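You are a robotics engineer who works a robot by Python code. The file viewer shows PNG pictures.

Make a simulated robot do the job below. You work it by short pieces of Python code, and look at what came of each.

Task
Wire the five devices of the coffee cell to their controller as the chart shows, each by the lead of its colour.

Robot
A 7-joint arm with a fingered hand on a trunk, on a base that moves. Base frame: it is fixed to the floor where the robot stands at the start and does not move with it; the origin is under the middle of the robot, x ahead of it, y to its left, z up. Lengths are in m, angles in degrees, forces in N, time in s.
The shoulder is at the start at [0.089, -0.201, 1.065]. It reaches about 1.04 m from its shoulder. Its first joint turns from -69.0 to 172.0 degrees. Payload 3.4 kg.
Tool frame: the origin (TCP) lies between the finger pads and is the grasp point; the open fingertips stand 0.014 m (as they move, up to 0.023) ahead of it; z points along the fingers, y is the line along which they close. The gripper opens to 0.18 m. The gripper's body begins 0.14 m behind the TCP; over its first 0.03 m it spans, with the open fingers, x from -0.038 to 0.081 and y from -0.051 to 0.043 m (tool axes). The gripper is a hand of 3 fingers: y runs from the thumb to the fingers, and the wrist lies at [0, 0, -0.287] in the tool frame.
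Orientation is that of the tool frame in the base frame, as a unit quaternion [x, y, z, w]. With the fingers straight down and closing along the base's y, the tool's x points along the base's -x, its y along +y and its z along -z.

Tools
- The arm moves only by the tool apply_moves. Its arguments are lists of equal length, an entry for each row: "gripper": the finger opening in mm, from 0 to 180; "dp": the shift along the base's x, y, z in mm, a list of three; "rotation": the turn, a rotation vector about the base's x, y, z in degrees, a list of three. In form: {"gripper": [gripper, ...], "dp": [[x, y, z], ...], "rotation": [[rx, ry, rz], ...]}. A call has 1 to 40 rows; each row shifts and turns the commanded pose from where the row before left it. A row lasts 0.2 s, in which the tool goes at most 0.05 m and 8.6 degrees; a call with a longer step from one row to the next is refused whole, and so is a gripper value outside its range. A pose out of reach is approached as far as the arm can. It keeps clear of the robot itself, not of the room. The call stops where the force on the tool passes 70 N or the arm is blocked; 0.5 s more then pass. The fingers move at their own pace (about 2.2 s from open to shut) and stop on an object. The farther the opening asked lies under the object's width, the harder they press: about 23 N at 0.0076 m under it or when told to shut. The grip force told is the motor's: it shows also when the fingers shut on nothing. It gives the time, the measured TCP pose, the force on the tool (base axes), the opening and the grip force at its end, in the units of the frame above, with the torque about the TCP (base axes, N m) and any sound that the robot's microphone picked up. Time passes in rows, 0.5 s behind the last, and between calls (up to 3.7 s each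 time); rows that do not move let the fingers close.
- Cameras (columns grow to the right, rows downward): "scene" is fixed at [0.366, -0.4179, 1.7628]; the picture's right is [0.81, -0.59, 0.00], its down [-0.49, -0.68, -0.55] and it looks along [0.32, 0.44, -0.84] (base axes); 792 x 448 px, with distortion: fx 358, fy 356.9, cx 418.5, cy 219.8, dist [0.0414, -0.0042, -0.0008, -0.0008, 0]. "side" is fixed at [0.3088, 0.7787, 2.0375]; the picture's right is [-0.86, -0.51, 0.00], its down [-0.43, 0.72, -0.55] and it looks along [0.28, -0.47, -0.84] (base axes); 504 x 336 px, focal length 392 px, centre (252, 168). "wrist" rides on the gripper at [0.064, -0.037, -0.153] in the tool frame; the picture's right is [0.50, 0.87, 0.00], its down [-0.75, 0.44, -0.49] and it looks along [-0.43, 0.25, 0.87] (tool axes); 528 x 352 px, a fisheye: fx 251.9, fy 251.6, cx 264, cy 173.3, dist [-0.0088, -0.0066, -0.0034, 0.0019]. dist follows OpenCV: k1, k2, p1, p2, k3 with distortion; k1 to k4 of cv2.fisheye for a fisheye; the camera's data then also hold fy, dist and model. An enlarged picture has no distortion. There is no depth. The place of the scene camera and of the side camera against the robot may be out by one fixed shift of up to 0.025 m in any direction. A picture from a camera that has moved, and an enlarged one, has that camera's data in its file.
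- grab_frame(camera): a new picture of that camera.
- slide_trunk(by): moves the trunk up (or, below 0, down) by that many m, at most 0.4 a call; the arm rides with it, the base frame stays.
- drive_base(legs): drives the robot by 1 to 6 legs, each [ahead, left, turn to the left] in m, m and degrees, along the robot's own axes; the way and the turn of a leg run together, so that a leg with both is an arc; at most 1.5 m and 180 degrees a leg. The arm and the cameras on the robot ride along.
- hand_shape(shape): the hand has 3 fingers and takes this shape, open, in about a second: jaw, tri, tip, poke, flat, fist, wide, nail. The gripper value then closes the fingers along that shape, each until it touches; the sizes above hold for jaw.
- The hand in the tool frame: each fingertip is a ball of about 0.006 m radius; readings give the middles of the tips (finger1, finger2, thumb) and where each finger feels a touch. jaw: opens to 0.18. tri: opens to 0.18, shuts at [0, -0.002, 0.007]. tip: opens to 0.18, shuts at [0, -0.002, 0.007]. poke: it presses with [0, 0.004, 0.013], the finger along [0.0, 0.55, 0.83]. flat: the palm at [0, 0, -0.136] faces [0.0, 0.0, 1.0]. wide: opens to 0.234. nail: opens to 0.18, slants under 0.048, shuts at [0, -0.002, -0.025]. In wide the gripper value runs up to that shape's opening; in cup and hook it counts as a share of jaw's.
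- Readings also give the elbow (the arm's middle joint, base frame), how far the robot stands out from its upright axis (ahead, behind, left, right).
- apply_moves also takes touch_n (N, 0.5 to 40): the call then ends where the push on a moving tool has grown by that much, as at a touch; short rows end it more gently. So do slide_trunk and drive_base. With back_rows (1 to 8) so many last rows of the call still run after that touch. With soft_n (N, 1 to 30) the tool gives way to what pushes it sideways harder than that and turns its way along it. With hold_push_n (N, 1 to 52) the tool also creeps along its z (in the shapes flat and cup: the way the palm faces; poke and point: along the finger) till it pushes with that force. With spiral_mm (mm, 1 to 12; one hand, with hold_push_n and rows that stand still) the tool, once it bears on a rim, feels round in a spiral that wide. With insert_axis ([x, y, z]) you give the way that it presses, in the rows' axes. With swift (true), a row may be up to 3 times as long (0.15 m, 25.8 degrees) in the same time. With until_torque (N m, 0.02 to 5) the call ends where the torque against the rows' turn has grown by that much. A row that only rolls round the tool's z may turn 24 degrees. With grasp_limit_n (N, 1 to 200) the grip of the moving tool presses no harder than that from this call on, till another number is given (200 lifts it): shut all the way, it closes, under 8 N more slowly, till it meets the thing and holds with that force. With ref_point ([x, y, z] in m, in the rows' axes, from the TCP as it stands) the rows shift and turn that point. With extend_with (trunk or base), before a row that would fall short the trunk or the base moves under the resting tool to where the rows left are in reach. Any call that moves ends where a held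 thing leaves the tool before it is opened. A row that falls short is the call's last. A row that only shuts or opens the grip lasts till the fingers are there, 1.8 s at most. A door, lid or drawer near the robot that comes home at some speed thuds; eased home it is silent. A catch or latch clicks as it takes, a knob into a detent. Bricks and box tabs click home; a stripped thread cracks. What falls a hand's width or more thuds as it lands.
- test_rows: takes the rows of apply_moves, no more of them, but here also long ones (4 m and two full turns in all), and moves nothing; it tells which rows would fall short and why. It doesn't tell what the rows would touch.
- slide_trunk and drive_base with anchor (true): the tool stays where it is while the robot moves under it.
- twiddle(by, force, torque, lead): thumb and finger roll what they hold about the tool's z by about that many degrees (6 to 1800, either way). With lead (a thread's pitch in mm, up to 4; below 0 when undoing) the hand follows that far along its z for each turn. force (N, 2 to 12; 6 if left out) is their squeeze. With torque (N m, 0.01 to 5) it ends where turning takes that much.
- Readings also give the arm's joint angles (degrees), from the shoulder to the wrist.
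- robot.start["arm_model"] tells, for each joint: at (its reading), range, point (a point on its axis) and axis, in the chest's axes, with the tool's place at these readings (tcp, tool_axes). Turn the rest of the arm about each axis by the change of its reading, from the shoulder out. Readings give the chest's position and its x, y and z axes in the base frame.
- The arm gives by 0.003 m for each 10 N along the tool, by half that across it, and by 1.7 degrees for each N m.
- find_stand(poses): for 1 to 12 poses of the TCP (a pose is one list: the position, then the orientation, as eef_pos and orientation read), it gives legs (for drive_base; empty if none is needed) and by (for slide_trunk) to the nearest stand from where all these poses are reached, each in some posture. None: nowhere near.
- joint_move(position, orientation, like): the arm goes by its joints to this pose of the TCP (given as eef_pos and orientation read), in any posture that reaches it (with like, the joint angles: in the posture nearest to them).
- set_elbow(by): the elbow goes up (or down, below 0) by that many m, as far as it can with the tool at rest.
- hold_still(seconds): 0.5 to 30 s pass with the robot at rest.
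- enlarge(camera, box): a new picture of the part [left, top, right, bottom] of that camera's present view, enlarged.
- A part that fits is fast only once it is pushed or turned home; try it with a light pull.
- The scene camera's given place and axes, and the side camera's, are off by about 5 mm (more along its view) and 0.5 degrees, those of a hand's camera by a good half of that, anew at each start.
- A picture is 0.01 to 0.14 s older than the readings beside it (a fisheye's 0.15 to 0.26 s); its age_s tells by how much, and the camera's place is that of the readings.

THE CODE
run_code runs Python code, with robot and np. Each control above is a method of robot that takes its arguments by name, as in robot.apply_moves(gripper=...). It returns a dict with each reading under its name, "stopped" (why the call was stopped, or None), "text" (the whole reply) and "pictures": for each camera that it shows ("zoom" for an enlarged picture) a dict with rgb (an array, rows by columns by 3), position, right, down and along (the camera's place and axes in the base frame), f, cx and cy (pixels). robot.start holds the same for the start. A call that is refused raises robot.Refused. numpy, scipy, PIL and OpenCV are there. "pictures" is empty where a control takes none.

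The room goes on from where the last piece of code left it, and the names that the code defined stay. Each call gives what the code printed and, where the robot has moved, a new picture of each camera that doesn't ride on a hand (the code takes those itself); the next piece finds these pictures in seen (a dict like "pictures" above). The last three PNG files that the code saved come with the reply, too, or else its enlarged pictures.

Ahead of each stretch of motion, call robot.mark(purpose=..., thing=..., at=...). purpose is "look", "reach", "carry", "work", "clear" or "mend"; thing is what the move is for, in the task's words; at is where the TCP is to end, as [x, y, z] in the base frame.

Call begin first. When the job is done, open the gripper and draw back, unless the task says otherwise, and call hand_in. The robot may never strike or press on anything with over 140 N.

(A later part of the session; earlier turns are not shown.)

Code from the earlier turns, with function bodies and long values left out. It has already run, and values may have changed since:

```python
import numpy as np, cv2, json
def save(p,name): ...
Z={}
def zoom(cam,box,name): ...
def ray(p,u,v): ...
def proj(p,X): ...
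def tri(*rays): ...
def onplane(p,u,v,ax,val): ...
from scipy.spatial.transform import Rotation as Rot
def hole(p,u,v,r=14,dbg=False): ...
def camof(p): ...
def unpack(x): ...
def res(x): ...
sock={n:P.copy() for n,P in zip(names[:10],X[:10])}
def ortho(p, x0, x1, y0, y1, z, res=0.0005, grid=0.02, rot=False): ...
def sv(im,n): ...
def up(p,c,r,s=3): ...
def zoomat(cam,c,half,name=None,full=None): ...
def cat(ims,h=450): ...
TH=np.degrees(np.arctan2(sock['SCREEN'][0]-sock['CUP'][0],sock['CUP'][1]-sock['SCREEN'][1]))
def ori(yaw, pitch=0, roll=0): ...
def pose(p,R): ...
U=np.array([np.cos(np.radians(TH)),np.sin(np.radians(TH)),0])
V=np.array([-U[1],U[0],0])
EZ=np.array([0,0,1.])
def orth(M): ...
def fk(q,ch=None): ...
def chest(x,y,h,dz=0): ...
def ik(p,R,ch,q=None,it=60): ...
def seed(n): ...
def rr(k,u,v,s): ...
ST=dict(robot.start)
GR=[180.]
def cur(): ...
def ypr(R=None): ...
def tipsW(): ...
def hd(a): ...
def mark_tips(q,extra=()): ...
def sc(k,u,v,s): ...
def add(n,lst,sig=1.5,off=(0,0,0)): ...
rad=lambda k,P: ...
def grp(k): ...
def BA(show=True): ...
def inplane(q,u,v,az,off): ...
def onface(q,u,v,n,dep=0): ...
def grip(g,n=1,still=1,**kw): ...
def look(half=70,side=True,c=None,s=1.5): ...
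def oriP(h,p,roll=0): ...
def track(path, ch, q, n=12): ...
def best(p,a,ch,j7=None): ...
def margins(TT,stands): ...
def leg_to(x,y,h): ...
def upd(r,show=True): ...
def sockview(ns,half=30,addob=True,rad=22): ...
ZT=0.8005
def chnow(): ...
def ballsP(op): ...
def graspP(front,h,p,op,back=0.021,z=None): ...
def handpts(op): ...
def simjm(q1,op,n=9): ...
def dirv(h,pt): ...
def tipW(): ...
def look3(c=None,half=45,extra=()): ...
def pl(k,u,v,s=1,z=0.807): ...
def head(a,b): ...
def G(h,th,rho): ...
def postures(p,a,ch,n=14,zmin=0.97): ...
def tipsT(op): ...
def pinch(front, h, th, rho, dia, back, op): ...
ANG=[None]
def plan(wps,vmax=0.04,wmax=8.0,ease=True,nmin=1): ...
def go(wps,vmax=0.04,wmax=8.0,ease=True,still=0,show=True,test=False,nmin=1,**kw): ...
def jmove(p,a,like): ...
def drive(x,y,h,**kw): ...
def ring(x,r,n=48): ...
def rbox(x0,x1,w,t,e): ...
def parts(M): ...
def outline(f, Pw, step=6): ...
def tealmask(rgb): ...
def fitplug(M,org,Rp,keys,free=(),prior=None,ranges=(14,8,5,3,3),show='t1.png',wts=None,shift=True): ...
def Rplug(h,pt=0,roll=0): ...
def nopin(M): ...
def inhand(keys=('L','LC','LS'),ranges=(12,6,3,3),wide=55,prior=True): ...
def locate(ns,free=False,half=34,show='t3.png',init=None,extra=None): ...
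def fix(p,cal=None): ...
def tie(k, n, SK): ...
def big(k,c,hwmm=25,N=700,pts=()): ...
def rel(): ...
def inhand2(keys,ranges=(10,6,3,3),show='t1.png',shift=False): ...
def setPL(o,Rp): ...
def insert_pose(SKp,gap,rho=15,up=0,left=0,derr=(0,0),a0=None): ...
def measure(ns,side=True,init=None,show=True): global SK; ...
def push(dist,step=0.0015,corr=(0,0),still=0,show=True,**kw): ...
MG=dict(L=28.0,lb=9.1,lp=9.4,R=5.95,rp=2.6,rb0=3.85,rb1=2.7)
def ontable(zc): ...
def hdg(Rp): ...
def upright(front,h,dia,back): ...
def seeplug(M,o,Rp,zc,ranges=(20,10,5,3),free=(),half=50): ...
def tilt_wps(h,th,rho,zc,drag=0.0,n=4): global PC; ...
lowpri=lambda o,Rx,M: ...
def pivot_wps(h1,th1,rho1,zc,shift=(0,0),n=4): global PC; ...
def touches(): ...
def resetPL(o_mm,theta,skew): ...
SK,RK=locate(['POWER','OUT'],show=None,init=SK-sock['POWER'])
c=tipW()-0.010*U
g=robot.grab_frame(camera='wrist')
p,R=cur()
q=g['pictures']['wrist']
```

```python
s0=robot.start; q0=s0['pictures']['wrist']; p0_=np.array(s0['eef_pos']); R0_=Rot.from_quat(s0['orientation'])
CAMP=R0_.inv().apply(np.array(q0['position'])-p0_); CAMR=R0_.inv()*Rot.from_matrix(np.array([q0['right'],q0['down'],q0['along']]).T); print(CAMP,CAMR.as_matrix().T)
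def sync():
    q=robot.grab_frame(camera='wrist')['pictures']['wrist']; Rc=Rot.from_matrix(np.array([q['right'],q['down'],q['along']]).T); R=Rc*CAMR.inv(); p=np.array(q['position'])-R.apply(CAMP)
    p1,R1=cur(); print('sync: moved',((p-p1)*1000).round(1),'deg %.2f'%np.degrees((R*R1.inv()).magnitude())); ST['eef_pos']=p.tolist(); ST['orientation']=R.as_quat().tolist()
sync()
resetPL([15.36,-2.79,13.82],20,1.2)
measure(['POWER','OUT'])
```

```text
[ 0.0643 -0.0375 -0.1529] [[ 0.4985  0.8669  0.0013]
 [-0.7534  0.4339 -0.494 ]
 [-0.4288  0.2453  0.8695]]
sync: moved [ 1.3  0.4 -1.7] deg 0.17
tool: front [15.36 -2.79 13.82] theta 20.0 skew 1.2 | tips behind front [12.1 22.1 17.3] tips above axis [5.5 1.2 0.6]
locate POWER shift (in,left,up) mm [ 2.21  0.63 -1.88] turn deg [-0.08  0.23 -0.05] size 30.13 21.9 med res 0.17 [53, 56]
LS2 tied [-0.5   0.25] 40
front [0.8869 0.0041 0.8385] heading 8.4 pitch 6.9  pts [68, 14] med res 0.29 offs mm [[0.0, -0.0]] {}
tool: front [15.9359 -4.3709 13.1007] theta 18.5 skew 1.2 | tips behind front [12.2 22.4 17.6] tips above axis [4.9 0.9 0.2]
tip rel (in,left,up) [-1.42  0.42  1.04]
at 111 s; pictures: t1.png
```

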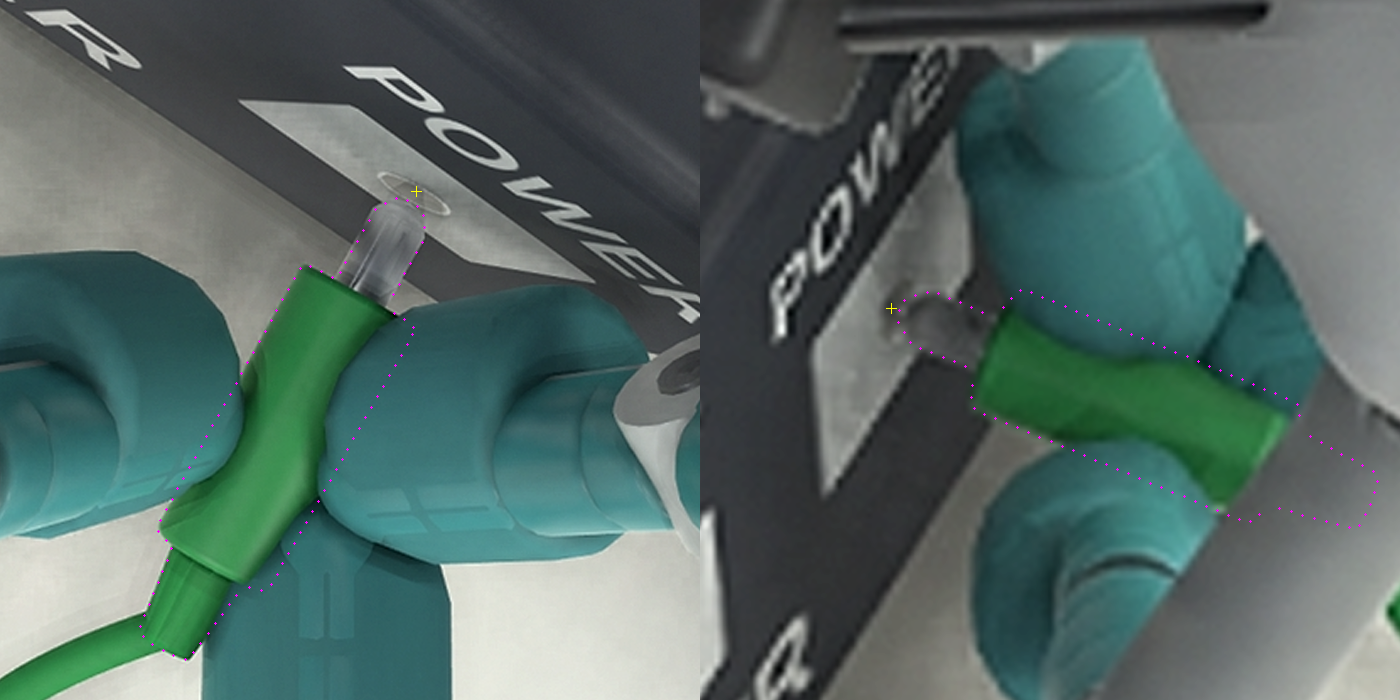

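```python
r=push(0.0065,step=0.0016,corr=(-0.3,-0.8),still=2,touch_n=3.5)
sync()
measure(['POWER','OUT'])
```

```text
stopped: stopped in row 6: the force on the tool changed by as much as was asked; the commanded pose now lies on the row's line, as far along as the tool got | ypr [-172.5  -25.2   17.9]
clock: 112.4
eef_pos: [0.8723, 0.0001, 0.844]
ft_force: [-1.7, -0.7, 0.2]
moment: [0.03, -0.03, -0.03]
opening: 0.0146
grasp_force: 11.8
fingertips: [[0.0035, 0.0058, 0.0056], [-0.0051, 0.0035, 0.0053], [-0.0005, -0.0128, 0.0074]]
touch: [[0.0026, 0.0026, 0.0078], [-0.0042, 0.0024, 0.0049], [-0.0001, -0.0104, 0.0067]]
joint angles: [-52.6, 146.6, 59.5, 85.5, -99.1, 79.6, -28.0]
elbow: [0.6233, -0.2587, 1.1992]
robot x, y, heading: [0.1072, -0.0529, 22.8]
F(in,left,up) [-1.8 -0.5  0.2]
tip rel (in,left,up) [3.54 1.11 0.38]
sync: moved [ 0.7 -1.7 -0.9] deg 0.26
locate POWER shift (in,left,up) mm [ 3.34 -0.94 -1.48] turn deg [-0.07  0.16  0.03] size 30.11 21.9 med res 0.11 [35, 56]
LS2 tied [-0.5   0.25] 26
front [0.8922 0.0031 0.8379] heading 3.7 pitch 6.0  pts [60, 14] med res 0.21 offs mm [[0.0, 0.0]] {}
tool: front [15.8954 -3.6804 12.2568] theta 20.9 skew 5.4 | tips behind front [13.  21.3 17.8] tips above axis [ 1.8 -1.  -1.3]
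tip rel (in,left,up) [ 2.54 -0.31 -0.04]
at 112 s; pictures: scene, side, t1.png
```

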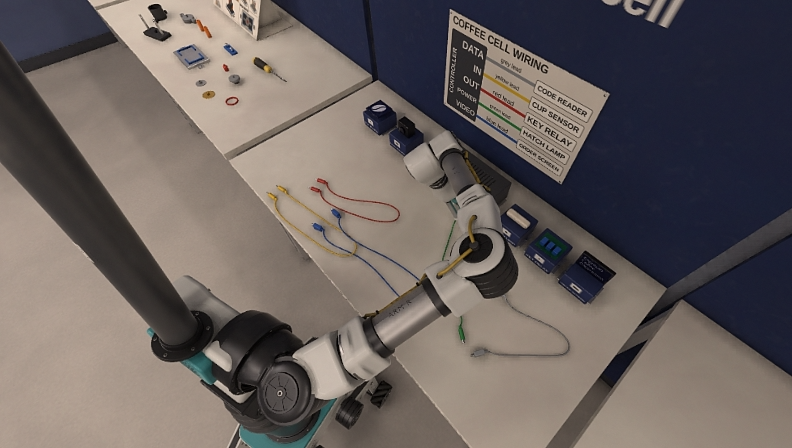

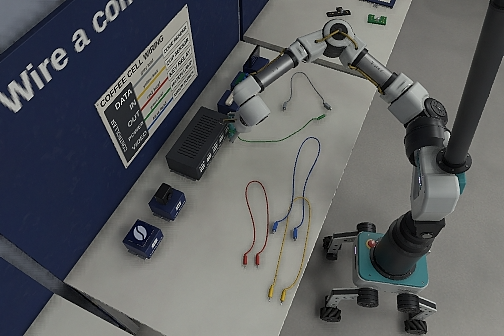

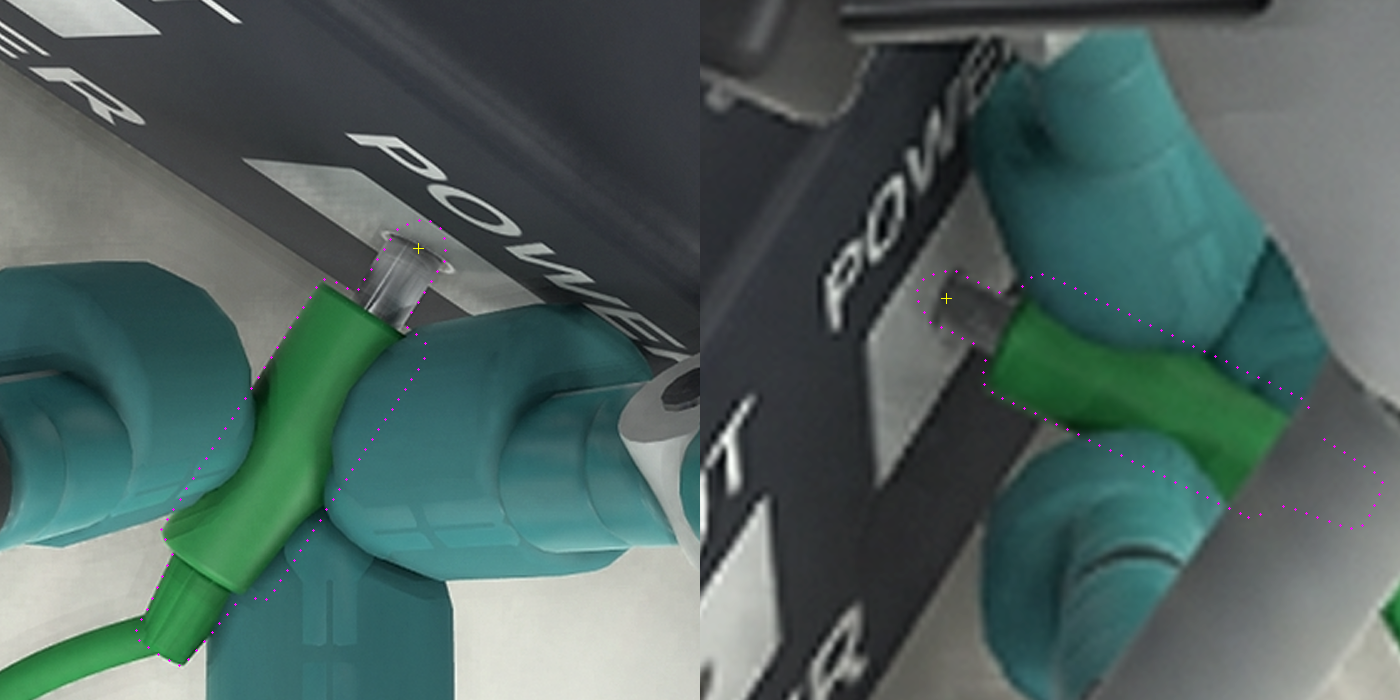

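```python
r=push(0.005,step=0.0013,corr=(-0.7,2.3),still=2,touch_n=7,grasp_limit_n=16)
sync()
measure(['POWER','OUT'])
```

```text
stopped: None | ypr [-172.3  -25.1   17.9]
clock: 114.0
eef_pos: [0.8733, -0.0003, 0.847]
ft_force: [-6.4, -1.6, -1.7]
mean force: [-7.03, -1.8, -1.02]
moment: [-0.02, 0.07, -0.03]
opening: 0.014
grasp_force: 13.6
fingertips: [[0.0045, 0.0042, 0.0051], [-0.0047, 0.0039, 0.0044], [0.0002, -0.0145, 0.0071]]
touch: [[0.0019, 0.0023, 0.008], [-0.0031, 0.0017, 0.0052], [-0.0008, -0.0107, 0.0067]]
joint angles: [-52.5, 146.7, 59.5, 84.7, -98.6, 79.6, -29.0]
elbow: [0.6215, -0.2586, 1.2008]
robot x, y, heading: [0.1072, -0.0529, 22.8]
F(in,left,up) [-7.2 -1.  -1. ]
tip rel (in,left,up) [2.98 1.02 3.67]
sync: moved [ 0.4 -0.6  0.2] deg 0.09
locate POWER shift (in,left,up) mm [ 1.79 -0.04 -0.51] turn deg [-0.    0.25  0.05] size 30.14 21.9 med res 0.18 [34, 56]
LS2 tied [-0.5   0.25] 25
front [0.8916 0.0071 0.8457] heading 7.2 pitch 7.9  pts [52, 11] med res 0.35 offs mm [[-0.0, 0.0]] {}
tool: front [17.1766 -5.7104  7.7611] theta 17.7 skew 2.8 | tips behind front [12.4 21.4 16.8] tips above axis [-1.3 -3.4 -4.5]
tip rel (in,left,up) [3.96 3.35 7.03]
at 114 s; pictures: scene, side, t1.png
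```

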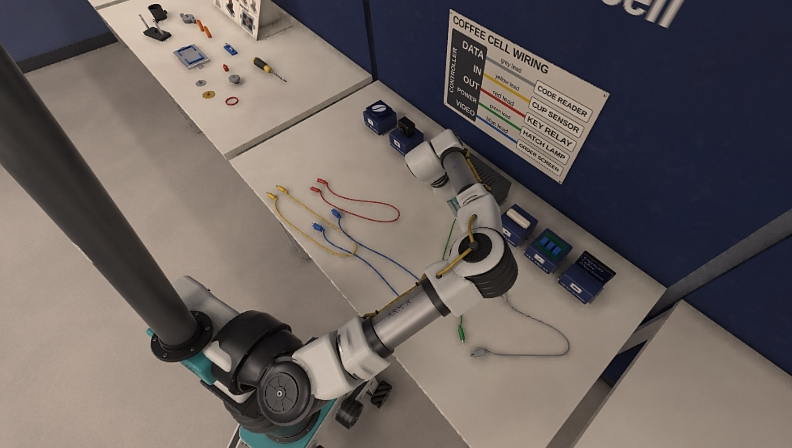

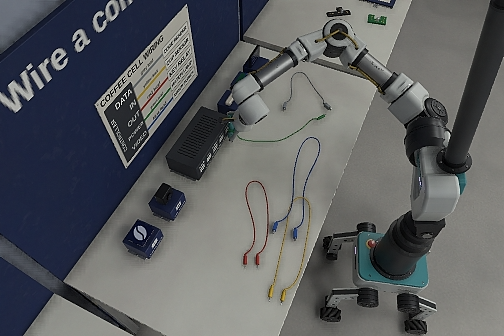

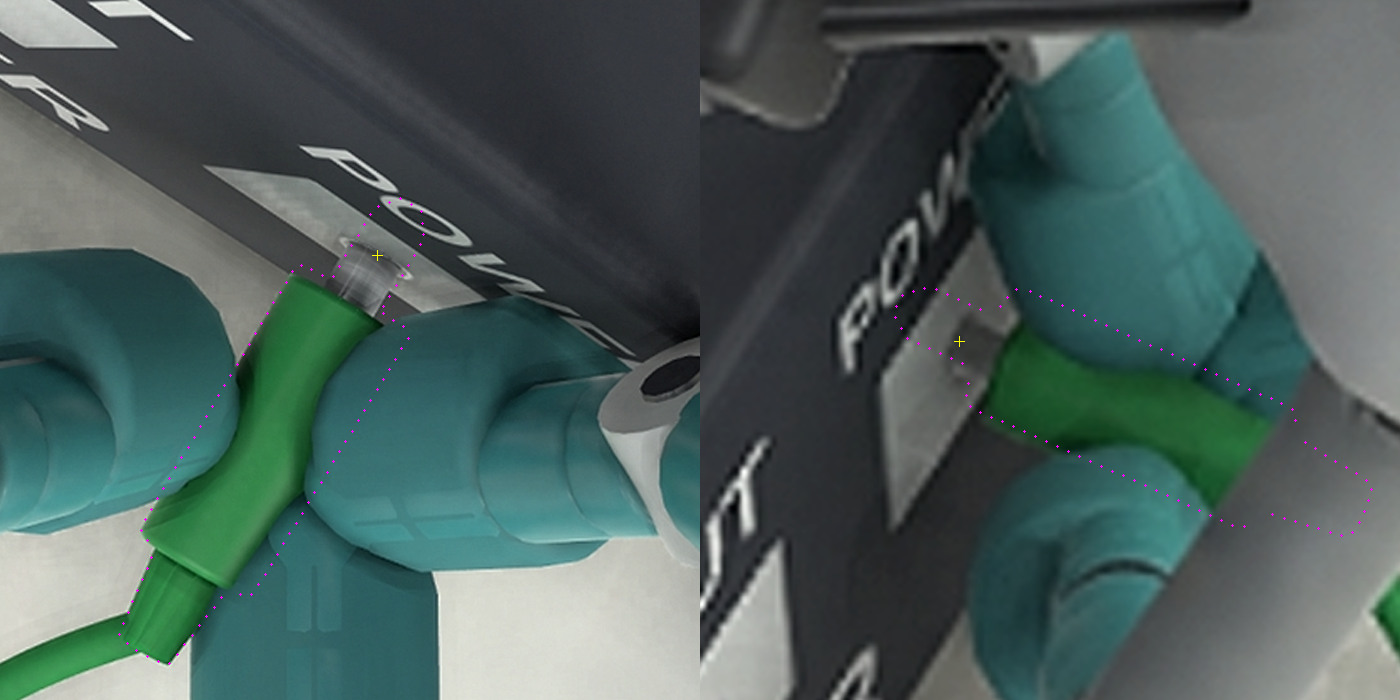

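```python
resetPL([15.9,-3.9,13.2],24,3)
GR[0]=6.5
r=push(0.007,step=0.001,corr=(-0.3,0),still=2,touch_n=12,grasp_limit_n=20)
def view(c=None,hw=32,side=True,wide=55):
    c=SK-0.012*U if c is None else c
    Z['L']=zoomat('wrist',c,wide); ks=['L']
    if side: Z['LS2']=zoomat('side',c,20); ks.append('LS2')
    out=[]
    for k in ks:
        f=fix(Z[k]); cen=proj(f,c)[0]; N=700; s=N/(2*hw/1000*f['f']/((c-f['position'])@f['along'])); A_=np.array([[s,0,N/2-cen[0]*s],[0,s,N/2-cen[1]*s]])
        out.append(cv2.normalize(cv2.warpAffine(Z[k]['rgb'],A_,(N,N),flags=cv2.INTER_CUBIC),None,0,255,cv2.NORM_MINMAX))
    sv(np.hstack(out),'t1.png')
view()
```

```text
tool: front [15.9 -3.9 13.2] theta 24.0 skew 3.0 | tips behind front [13.3 22.  17.4] tips above axis [ 2.8 -0.3 -0.8]
stopped: stopped in row 9: the force on the tool changed by as much as was asked; the commanded pose now lies on the row's line, as far along as the tool got | ypr [-172.5  -25.5   17.9]
clock: 116.3
eef_pos: [0.8748, 0.0013, 0.8468]
ft_force: [-6.4, 1.8, 1.1]
mean force: [-17.55, -2.63, 2.88]
moment: [-0.02, -0.07, 0.01]
opening: 0.0144
grasp_force: 19.9
fingertips: [[0.0015, 0.0061, 0.0053], [-0.0047, 0.0039, 0.0044], [-0.0006, -0.0129, 0.006]]
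touch: [[0.032, 0.0187, -0.0156], [-0.0036, 0.0023, 0.005], [0.0005, -0.0099, 0.0071]]
joint angles: [-52.7, 146.6, 59.7, 84.7, -99.1, 79.5, -28.8]
elbow: [0.6265, -0.2564, 1.2017]
robot x, y, heading: [0.1073, -0.0529, 22.8]
F(in,left,up) [-17.7  -0.7   2.9]
tip rel (in,left,up) [6.69 1.69 1.21]
at 116 s; pictures: scene, side, t1.png
```

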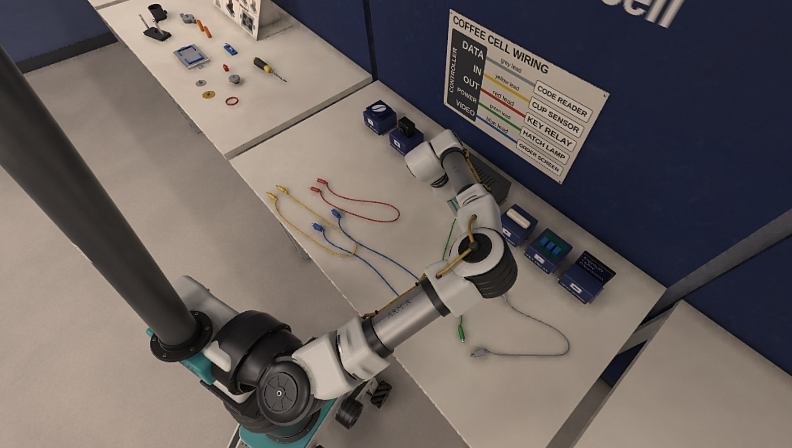

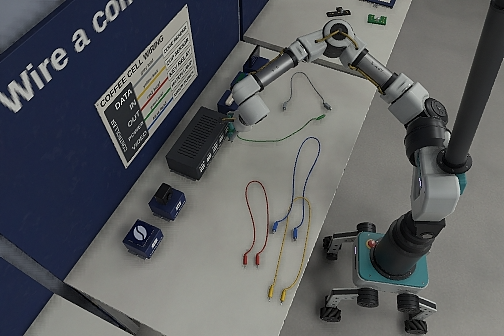

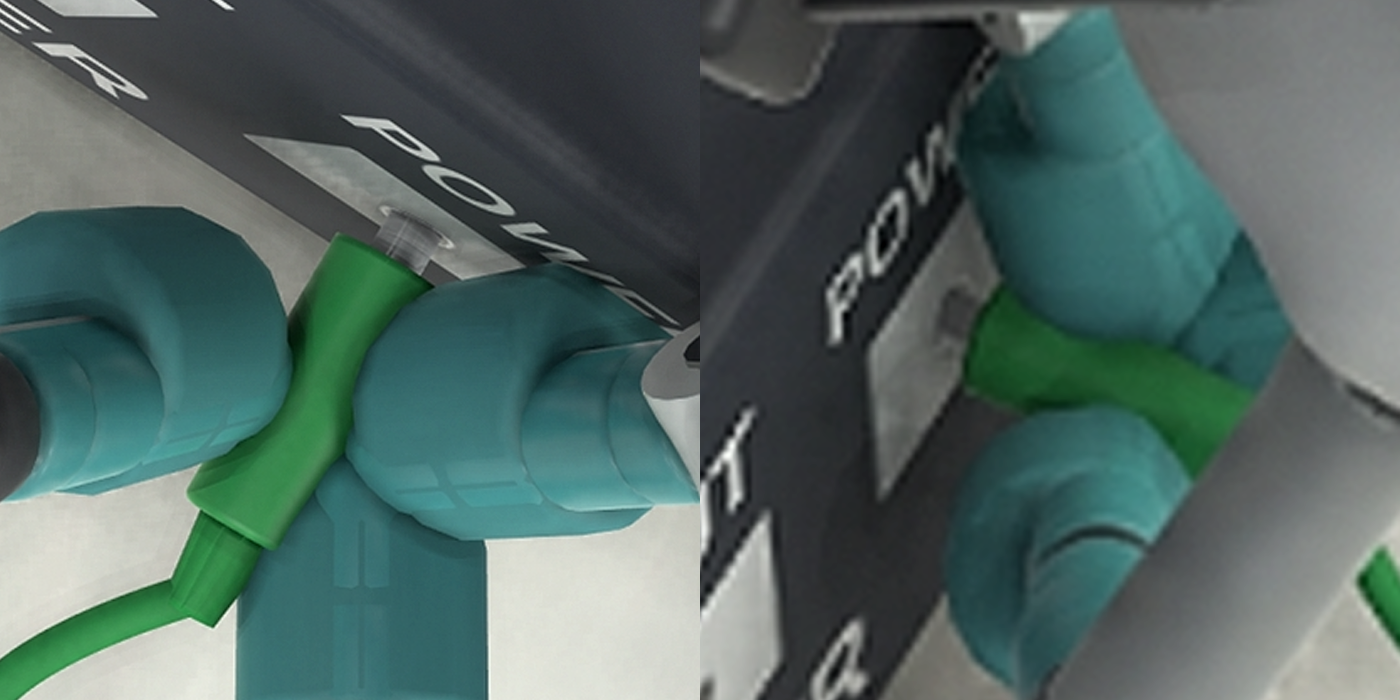

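```python
def turn_about(pt_tool,a1,adv=0.0,corr=(0,0),n=6,still=0,g=None,test=False,**kw):
    # relative rows: turn from the commanded angles to a1 about a tool point, advancing along U meanwhile
    a0=np.array(ANG[0],float); a1=np.array(a1,float); rows=dict(gripper=[],dp=[],rotation=[]); g=GR[0] if g is None else g
    for i in range(n):
        Ra,Rb=ori(*(a0+(a1-a0)*i/n)),ori(*(a0+(a1-a0)*(i+1)/n))
        rows['dp'].append(((Ra.apply(pt_tool)-Rb.apply(pt_tool)+U*adv/n)*1000+(V*corr[0]+EZ*corr[1])/n).tolist()); rows['rotation'].append(np.degrees((Rb*Ra.inv()).as_rotvec()).tolist()); rows['gripper'].append(g)
    for i in range(still): rows['dp'].append([0,0,0]); rows['rotation'].append([0,0,0]); rows['gripper'].append(g)
    if test: t=robot.test_rows(**rows)['text']; print(t.split('\n')[0]); return 'every row' in t
    r=robot.apply_moves(**rows,**kw); upd(r); GR[0]=g
    ANG[0]=a1 if not r.get('stopped') else min((a0+(a1-a0)*t for t in np.linspace(0,1,50)),key=lambda a:(ori(*a)*cur()[1].inv()).magnitude())
    F=np.array(r.get('mean force',r['ft_force'])); print('F(in,left,up)',np.round([F@U,F@V,F[2]],1)); return r
a1=G(ANG[0][0]+180,33,-28)
if turn_about([0,-0.004,0.006],a1,adv=0.001,corr=(-0.7,0),n=5,test=True):
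    r=turn_about([0,-0.004,0.006],a1,adv=0.001,corr=(-0.7,0),n=5,still=2)
    view()
```

```text
every row is in reach
stopped: None | ypr [-172.2  -32.5   28. ]
clock: 117.7
eef_pos: [0.8743, 0.0015, 0.8454]
ft_force: [-5.6, 0.2, -1.9]
mean force: [-6.02, -0.27, -0.65]
moment: [0.03, 0.1, 0.03]
opening: 0.0147
grasp_force: 20.5
fingertips: [[0.0015, 0.0061, 0.0053], [-0.0058, 0.0047, 0.005], [0.0004, -0.0122, 0.006]]
touch: [-, [-0.0029, 0.0041, 0.0052], [-0.0009, -0.0087, 0.0051]]
joint angles: [-62.5, 146.8, 73.5, 89.7, -118.0, 93.9, -27.9]
elbow: [0.6392, -0.247, 1.15]
robot x, y, heading: [0.1072, -0.0529, 22.8]
F(in,left,up) [-6.   0.4 -0.6]
at 118 s; pictures: scene, side, t1.png
```

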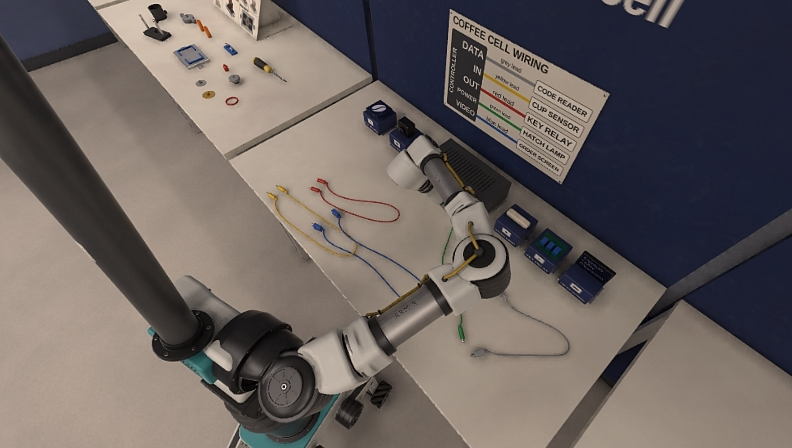

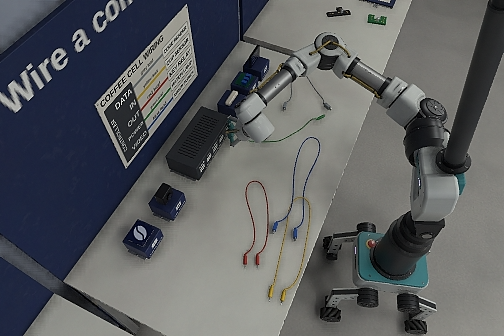

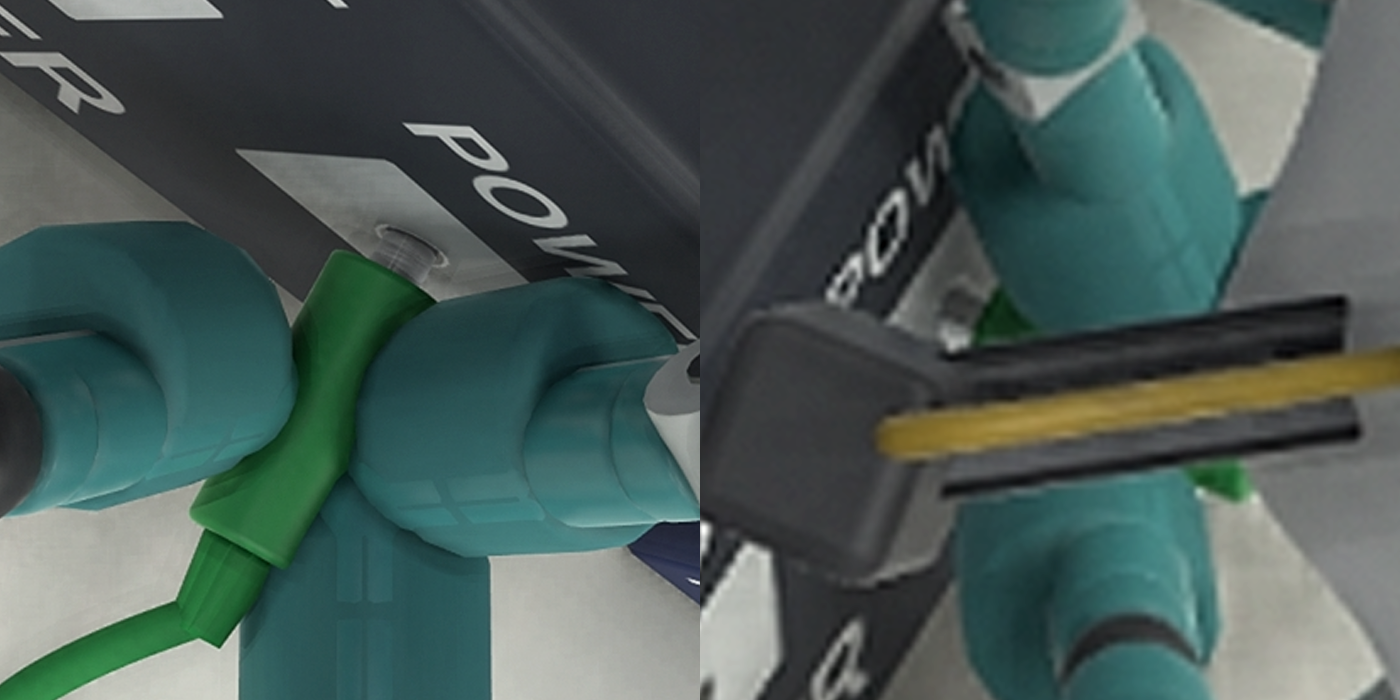

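```python
r=push(0.008,step=0.001,still=2,touch_n=14)
view()
```

```text
stopped: None | ypr [-171.9  -32.2   28. ]
clock: 119.9
eef_pos: [0.8771, 0.0027, 0.8462]
ft_force: [-16.6, -1.6, 0.5]
mean force: [-16.96, -1.75, 0.32]
moment: [-0.04, 0.17, -0.03]
opening: 0.0147
grasp_force: 20.2
fingertips: [[-0.0005, 0.0056, 0.0043], [-0.0073, 0.0032, 0.005], [0.0004, -0.0122, 0.006]]
touch: [-, [-0.0068, 0.0029, 0.0051], [-0.0011, -0.0085, 0.0063]]
joint angles: [-64.7, 146.7, 75.8, 88.3, -119.4, 94.6, -29.6]
elbow: [0.6393, -0.2495, 1.143]
robot x, y, heading: [0.1072, -0.0529, 22.8]
F(in,left,up) [-17.    0.1   0.3]
tip rel (in,left,up) [9.45 3.78 3.48]
at 120 s; pictures: scene, side, t1.png
```

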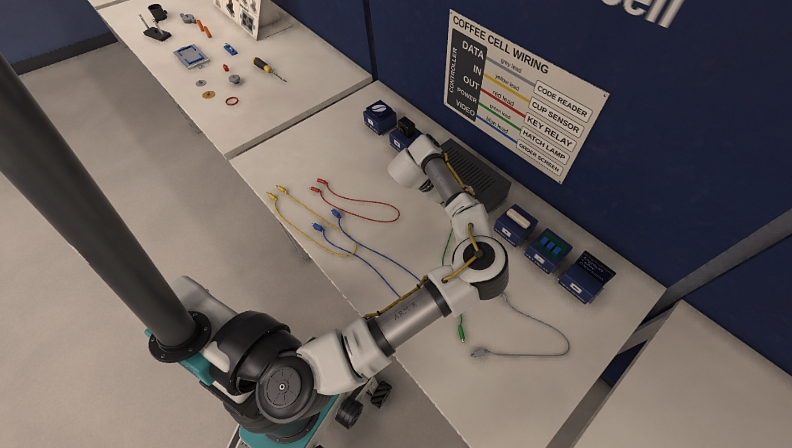

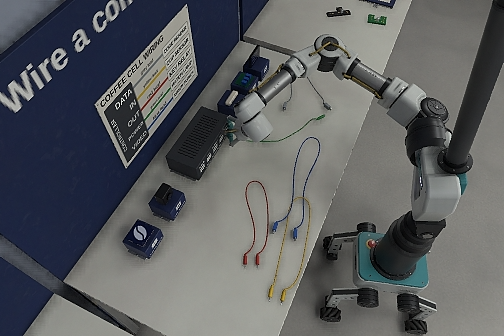

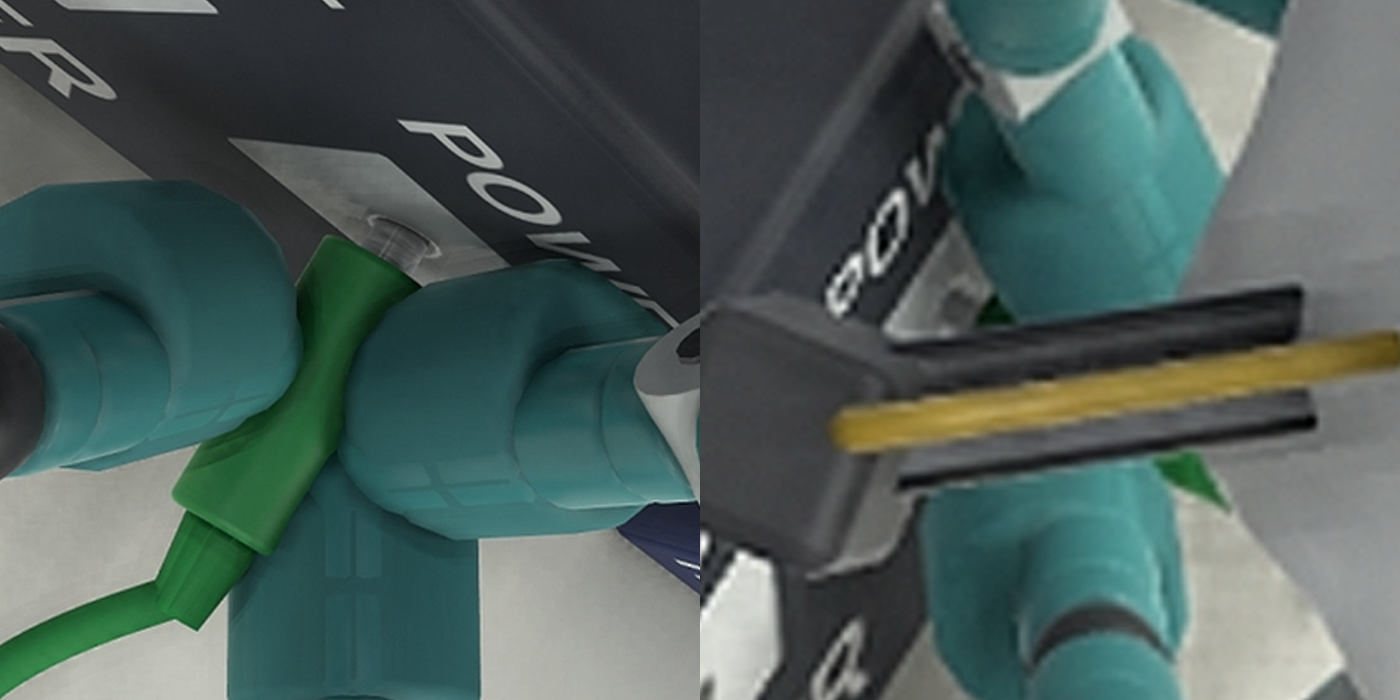

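```python
def insock(M,depth,ns,keys=('L',),h=TH,pt=0,ranges=(16,8,4,3),roll=0,show='t2.png'):
    global SK
    SK,RK=locate(ns,show=None,init=SK-sock[ns[0]])
    Z['L']=zoomat('wrist',SK-0.015*U,55)
    if 'LS2' in keys: Z['LS2']=zoomat('side',SK-0.012*U,20); tie('LS2',ns[0],SK)
    def pri(o,Rx,Mx):
        d=Rx.apply([1,0,0]); e=o+d*((SK-o)@U/(d@U))-SK; return [e@V/0.0003,e[2]/0.0003]
    o,Rp,_=fitplug(M,SK-dirv(h,pt)*(M['lp']/1000-depth),Rplug(h,pt,roll),list(keys),prior=pri,ranges=ranges,show=show)
    print('gap front face to plate %.1f mm'%((SK-o)@U*1000)); return o,Rp
o,Rp=insock(MG,0.005,['POWER','OUT'],h=0)
setPL(o,Rp)
```

```text
locate POWER shift (in,left,up) mm [ 1.74  0.57 -0.25] turn deg [0.09 0.34 0.09] size 30.11 21.9 med res 0.12 [33, 56]
front [0.8932 0.0047 0.8397] heading 5.6 pitch 6.3  pts [48] med res 0.23 offs mm [] {}
gap front face to plate 4.0 mm
tool: front [10.6095 -2.7618 13.6025] theta 27.8 skew 5.2 | tips behind front [13.4 19.2 13.4] tips above axis [ 3.  -0.7  2. ]
at 120 s; pictures: t2.png
```

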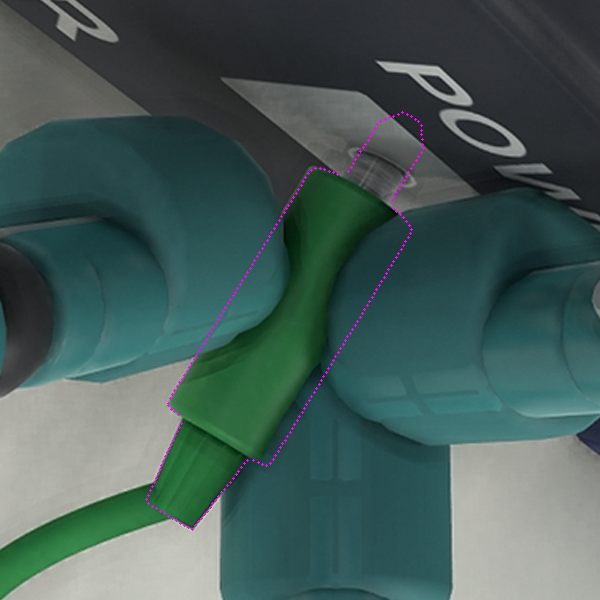

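```python
rows=[(V*-0.65+EZ*0.35).tolist()]*4+[[0,0,0]]*3
r=robot.apply_moves(gripper=[GR[0]]*7,dp=rows,rotation=[[0,0,0]]*7); upd(r)
F=np.array(r['mean force']); print('F',np.round([F@U,F@V,F[2]],1))
o,Rp=insock(MG,0.006,['POWER','OUT'],h=4)
```

```text
stopped: None | ypr [-171.9  -32.5   27.8]
clock: 121.5
eef_pos: [0.8808, 0.0021, 0.8487]
ft_force: [-11.4, 2.5, -0.3]
mean force: [-12.05, 2.12, -0.79]
moment: [-0.01, 0.13, 0.06]
opening: 0.0147
grasp_force: 20.4
fingertips: [[0.0, 0.0049, 0.0035], [-0.0073, 0.0032, 0.005], [0.0001, -0.0125, 0.0061]]
touch: [-, -, [-0.0014, -0.0099, 0.0066]]
joint angles: [-62.8, 146.5, 74.1, 88.6, -118.3, 93.4, -29.4]
elbow: [0.6394, -0.2505, 1.1463]
robot x, y, heading: [0.1073, -0.0528, 22.8]
heard: snap
F [-11.7   3.4  -0.8]
locate POWER shift (in,left,up) mm [ 2.34 -0.15 -0.43] turn deg [-0.03  0.16  0.11] size 30.11 21.9 med res 0.10 [27, 56]
front [0.8967 0.0043 0.8399] heading 7.8 pitch 4.7  pts [49] med res 0.31 offs mm [] {}
gap front face to plate 1.2 mm
at 122 s; pictures: scene, side, t2.png
```

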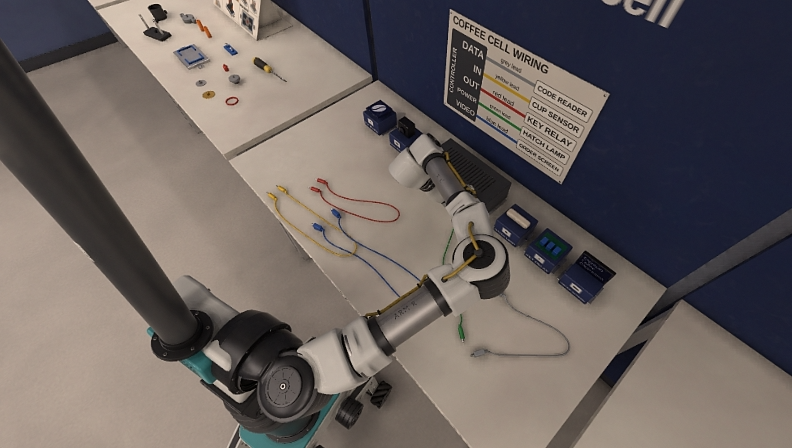

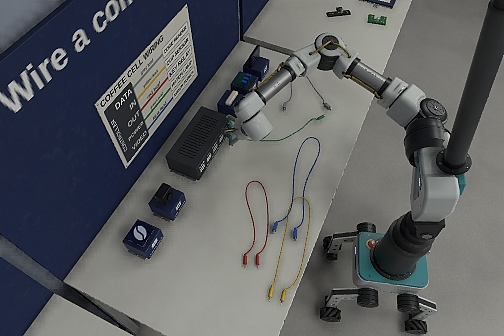

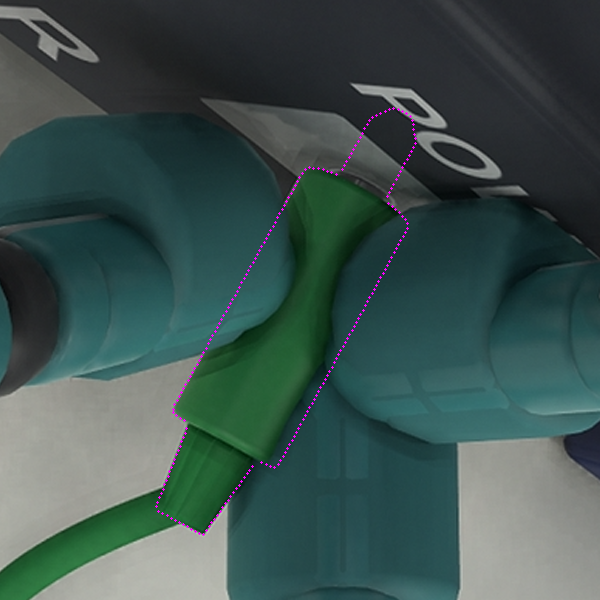

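```python
r=push(0.002,step=0.001,still=2)
o,Rp=insock(MG,0.0085,['POWER','OUT'],h=7,pt=3,show='t1.png')
r=push(-0.008,step=0.002,still=2)
o,Rp=insock(MG,0.0085,['POWER','OUT'],h=7,pt=3)
```

```text
stopped: None | ypr [-171.9  -32.5   27.9]
clock: 122.4
eef_pos: [0.8814, 0.0015, 0.8471]
ft_force: [-14.3, 2.2, -0.6]
mean force: [-13.01, 3.1, -0.36]
moment: [0.0, 0.1, 0.1]
opening: 0.0147
grasp_force: 20.2
fingertips: [[0.0, 0.0049, 0.0035], [-0.0073, 0.0032, 0.005], [0.0001, -0.0125, 0.0061]]
touch: [-, -, [-0.0011, -0.0097, 0.0073]]
joint angles: [-62.8, 146.6, 74.0, 88.3, -118.2, 93.3, -29.6]
elbow: [0.6374, -0.2473, 1.1466]
robot x, y, heading: [0.1072, -0.0529, 22.8]
F(in,left,up) [-12.6   4.5  -0.4]
tip rel (in,left,up) [ 8.94 -0.96  1.76]
locate POWER shift (in,left,up) mm [1.06 0.32 0.26] turn deg [0.04 0.27 0.06] size 30.09 21.9 med res 0.10 [21, 56]
front [0.8961 0.0047 0.8406] heading 7.4 pitch 3.6  pts [50] med res 0.34 offs mm [] {}
gap front face to plate 0.4 mm
stopped: None | ypr [-172.2  -32.9   27.8]
clock: 123.7
eef_pos: [0.8805, 0.0014, 0.8486]
ft_force: [0.6, 3.5, -0.2]
mean force: [-0.38, 3.98, -0.11]
moment: [0.06, 0.03, 0.03]
opening: 0.0147
grasp_force: 19.5
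fingertips: [[0.0008, 0.0048, 0.0043], [-0.0063, 0.0041, 0.0054], [0.0001, -0.0125, 0.0061]]
touch: [-, -, [-0.001, -0.0104, 0.0071]]
joint angles: [-62.5, 146.4, 73.7, 89.5, -118.5, 93.5, -28.4]
elbow: [0.6394, -0.2498, 1.1499]
robot x, y, heading: [0.1074, -0.0529, 22.8]
F(in,left,up) [ 0.1  4.  -0.1]
tip rel (in,left,up) [ 9.35 -1.45  2.75]
locate POWER shift (in,left,up) mm [2.22 0.04 0.62] turn deg [ 0.03  0.27 -0.01] size 30.11 21.9 med res 0.10 [27, 56]
front [0.8973 0.0046 0.841 ] heading 8.0 pitch 3.5  pts [50] med res 0.30 offs mm [] {}
gap front face to plate 0.4 mm
at 124 s; pictures: scene, side, t1.png, t2.png
```

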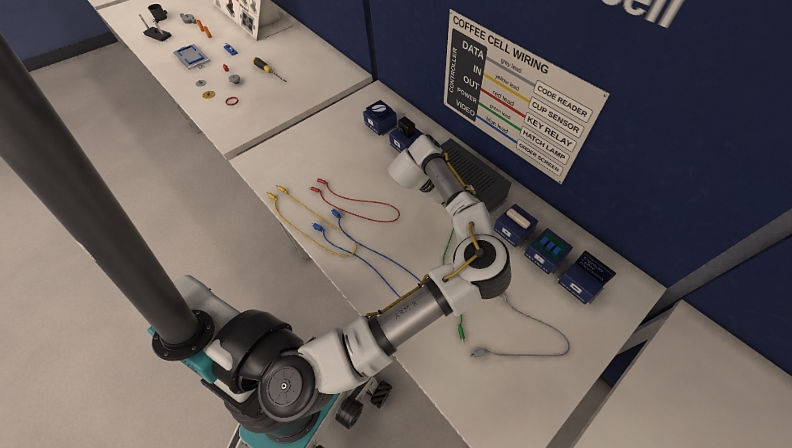

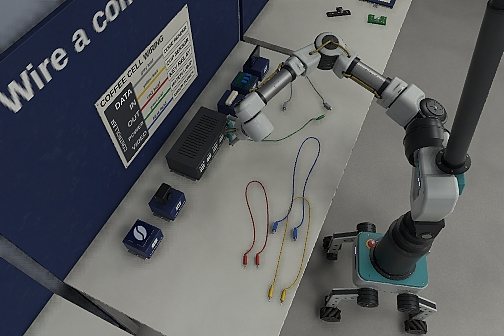

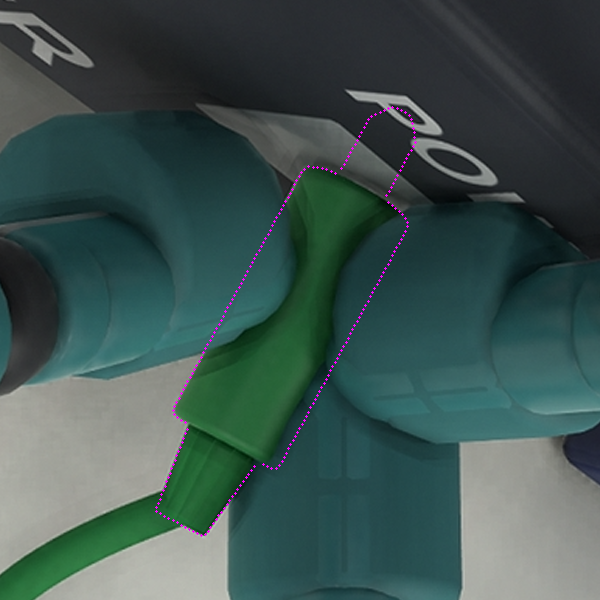

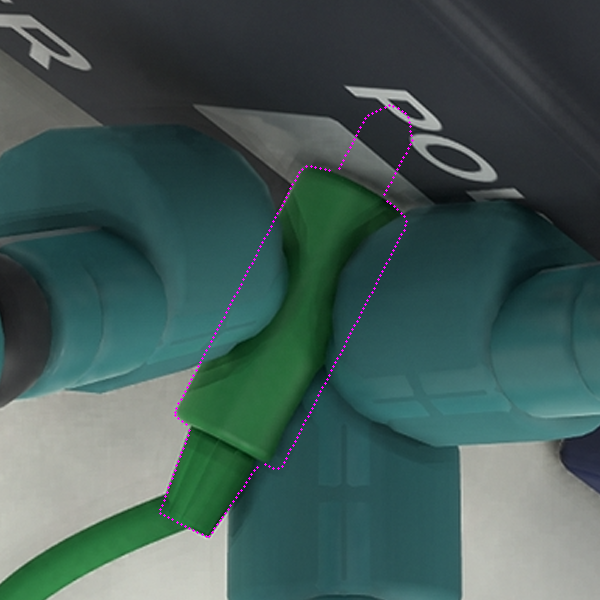

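```python
fs=robot.grab_frame(camera='scene')['pictures']['scene']; Z['FS']=fs
cA=pl('FS',462,335,1,ZT+0.006); print(cA)
Z['A1']=zoomat('scene',cA,35); Z['A2']=zoomat('side',cA,30)
sv(Z['A1']['rgb'],'t1.png'); sv(cv2.resize(Z['A2']['rgb'],None,fx=1.5,fy=1.5,interpolation=cv2.INTER_CUBIC),'t2.png')
```

```text
[ 0.6167 -0.274   0.8065]
at 124 s; pictures: t1.png, t2.png
```

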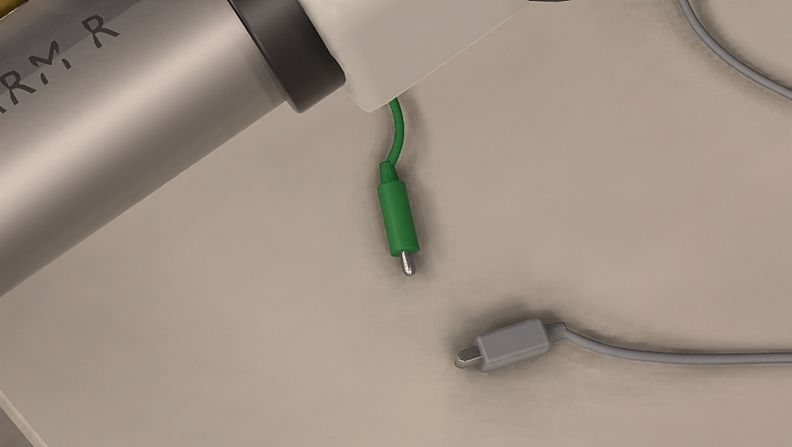

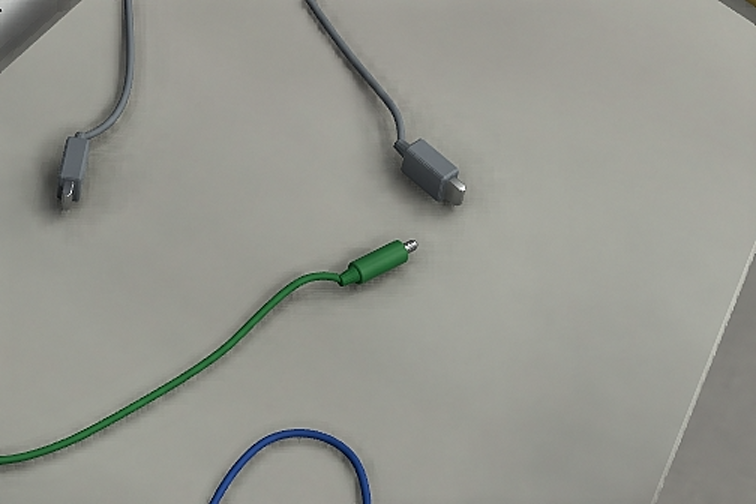

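```python
fA=pl('A1',404,252,1,ZT+0.0062); rA=pl('A1',391,184,1,ZT+0.0062); hA=np.degrees(np.arctan2(*(fA-rA)[[1,0]]))%360; print(fA,hA,np.linalg.norm(fA-rA))
oA,RA,_=fitplug(MG,fA,Rplug(hA),['A1','A2'],prior=lowpri,ranges=(8,4,3),shift=True)
print([ (j['range']) for j in robot.start['arm_model']['joints']] if 'joints' in robot.start['arm_model'] else robot.start['arm_model'])
```

```text
[ 0.6119 -0.2811  0.8067] 241.03408878316515 0.027760074258074533
front [ 0.6122 -0.2814  0.8064] heading 242.6 pitch -0.2  pts [50, 30] med res 0.16 offs mm [[-0.0, 0.1]] {}
{'at': [16.89, 134.56, 16.75, 111.18, -41.77, 89.62, 116.6], 'range': [[-66.0, 170.0], [-23.0, 147.0], [-147.0, 147.0], [2.0, 144.0], [-164.0, 164.0], [-115.0, 115.0], [-172.0, 172.0]], 'point': [[0.0167, -0.121, 0.0006], [0.0166, -0.1959, 0.001], [-0.0073, -0.2777, 0.0788], [-0.0354, -0.4622, 0.2757], [0.0675, -0.4304, 0.3242], [0.2495, -0.2633, 0.3651], [0.2624, -0.2637, 0.3117]], 'axis': [[-0.0011, -1.0, 0.0047], [-0.956, -0.0003, -0.2933], [-0.2066, -0.7091, 0.6742], [-0.4749, 0.6751, 0.5646], [0.8723, 0.446, 0.2004], [-0.4318, 0.895, -0.1123], [0.2352, -0.0085, -0.9719]], 'slides': [False, False, False, False, False, False, False], 'tcp': [0.317, -0.2657, 0.086], 'tool_axes': [[-0.9719, 0.0019, -0.2352], [0.0039, 1.0, -0.0079], [0.2352, -0.0085, -0.9719]]}
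at 124 s; pictures: t1.png
```

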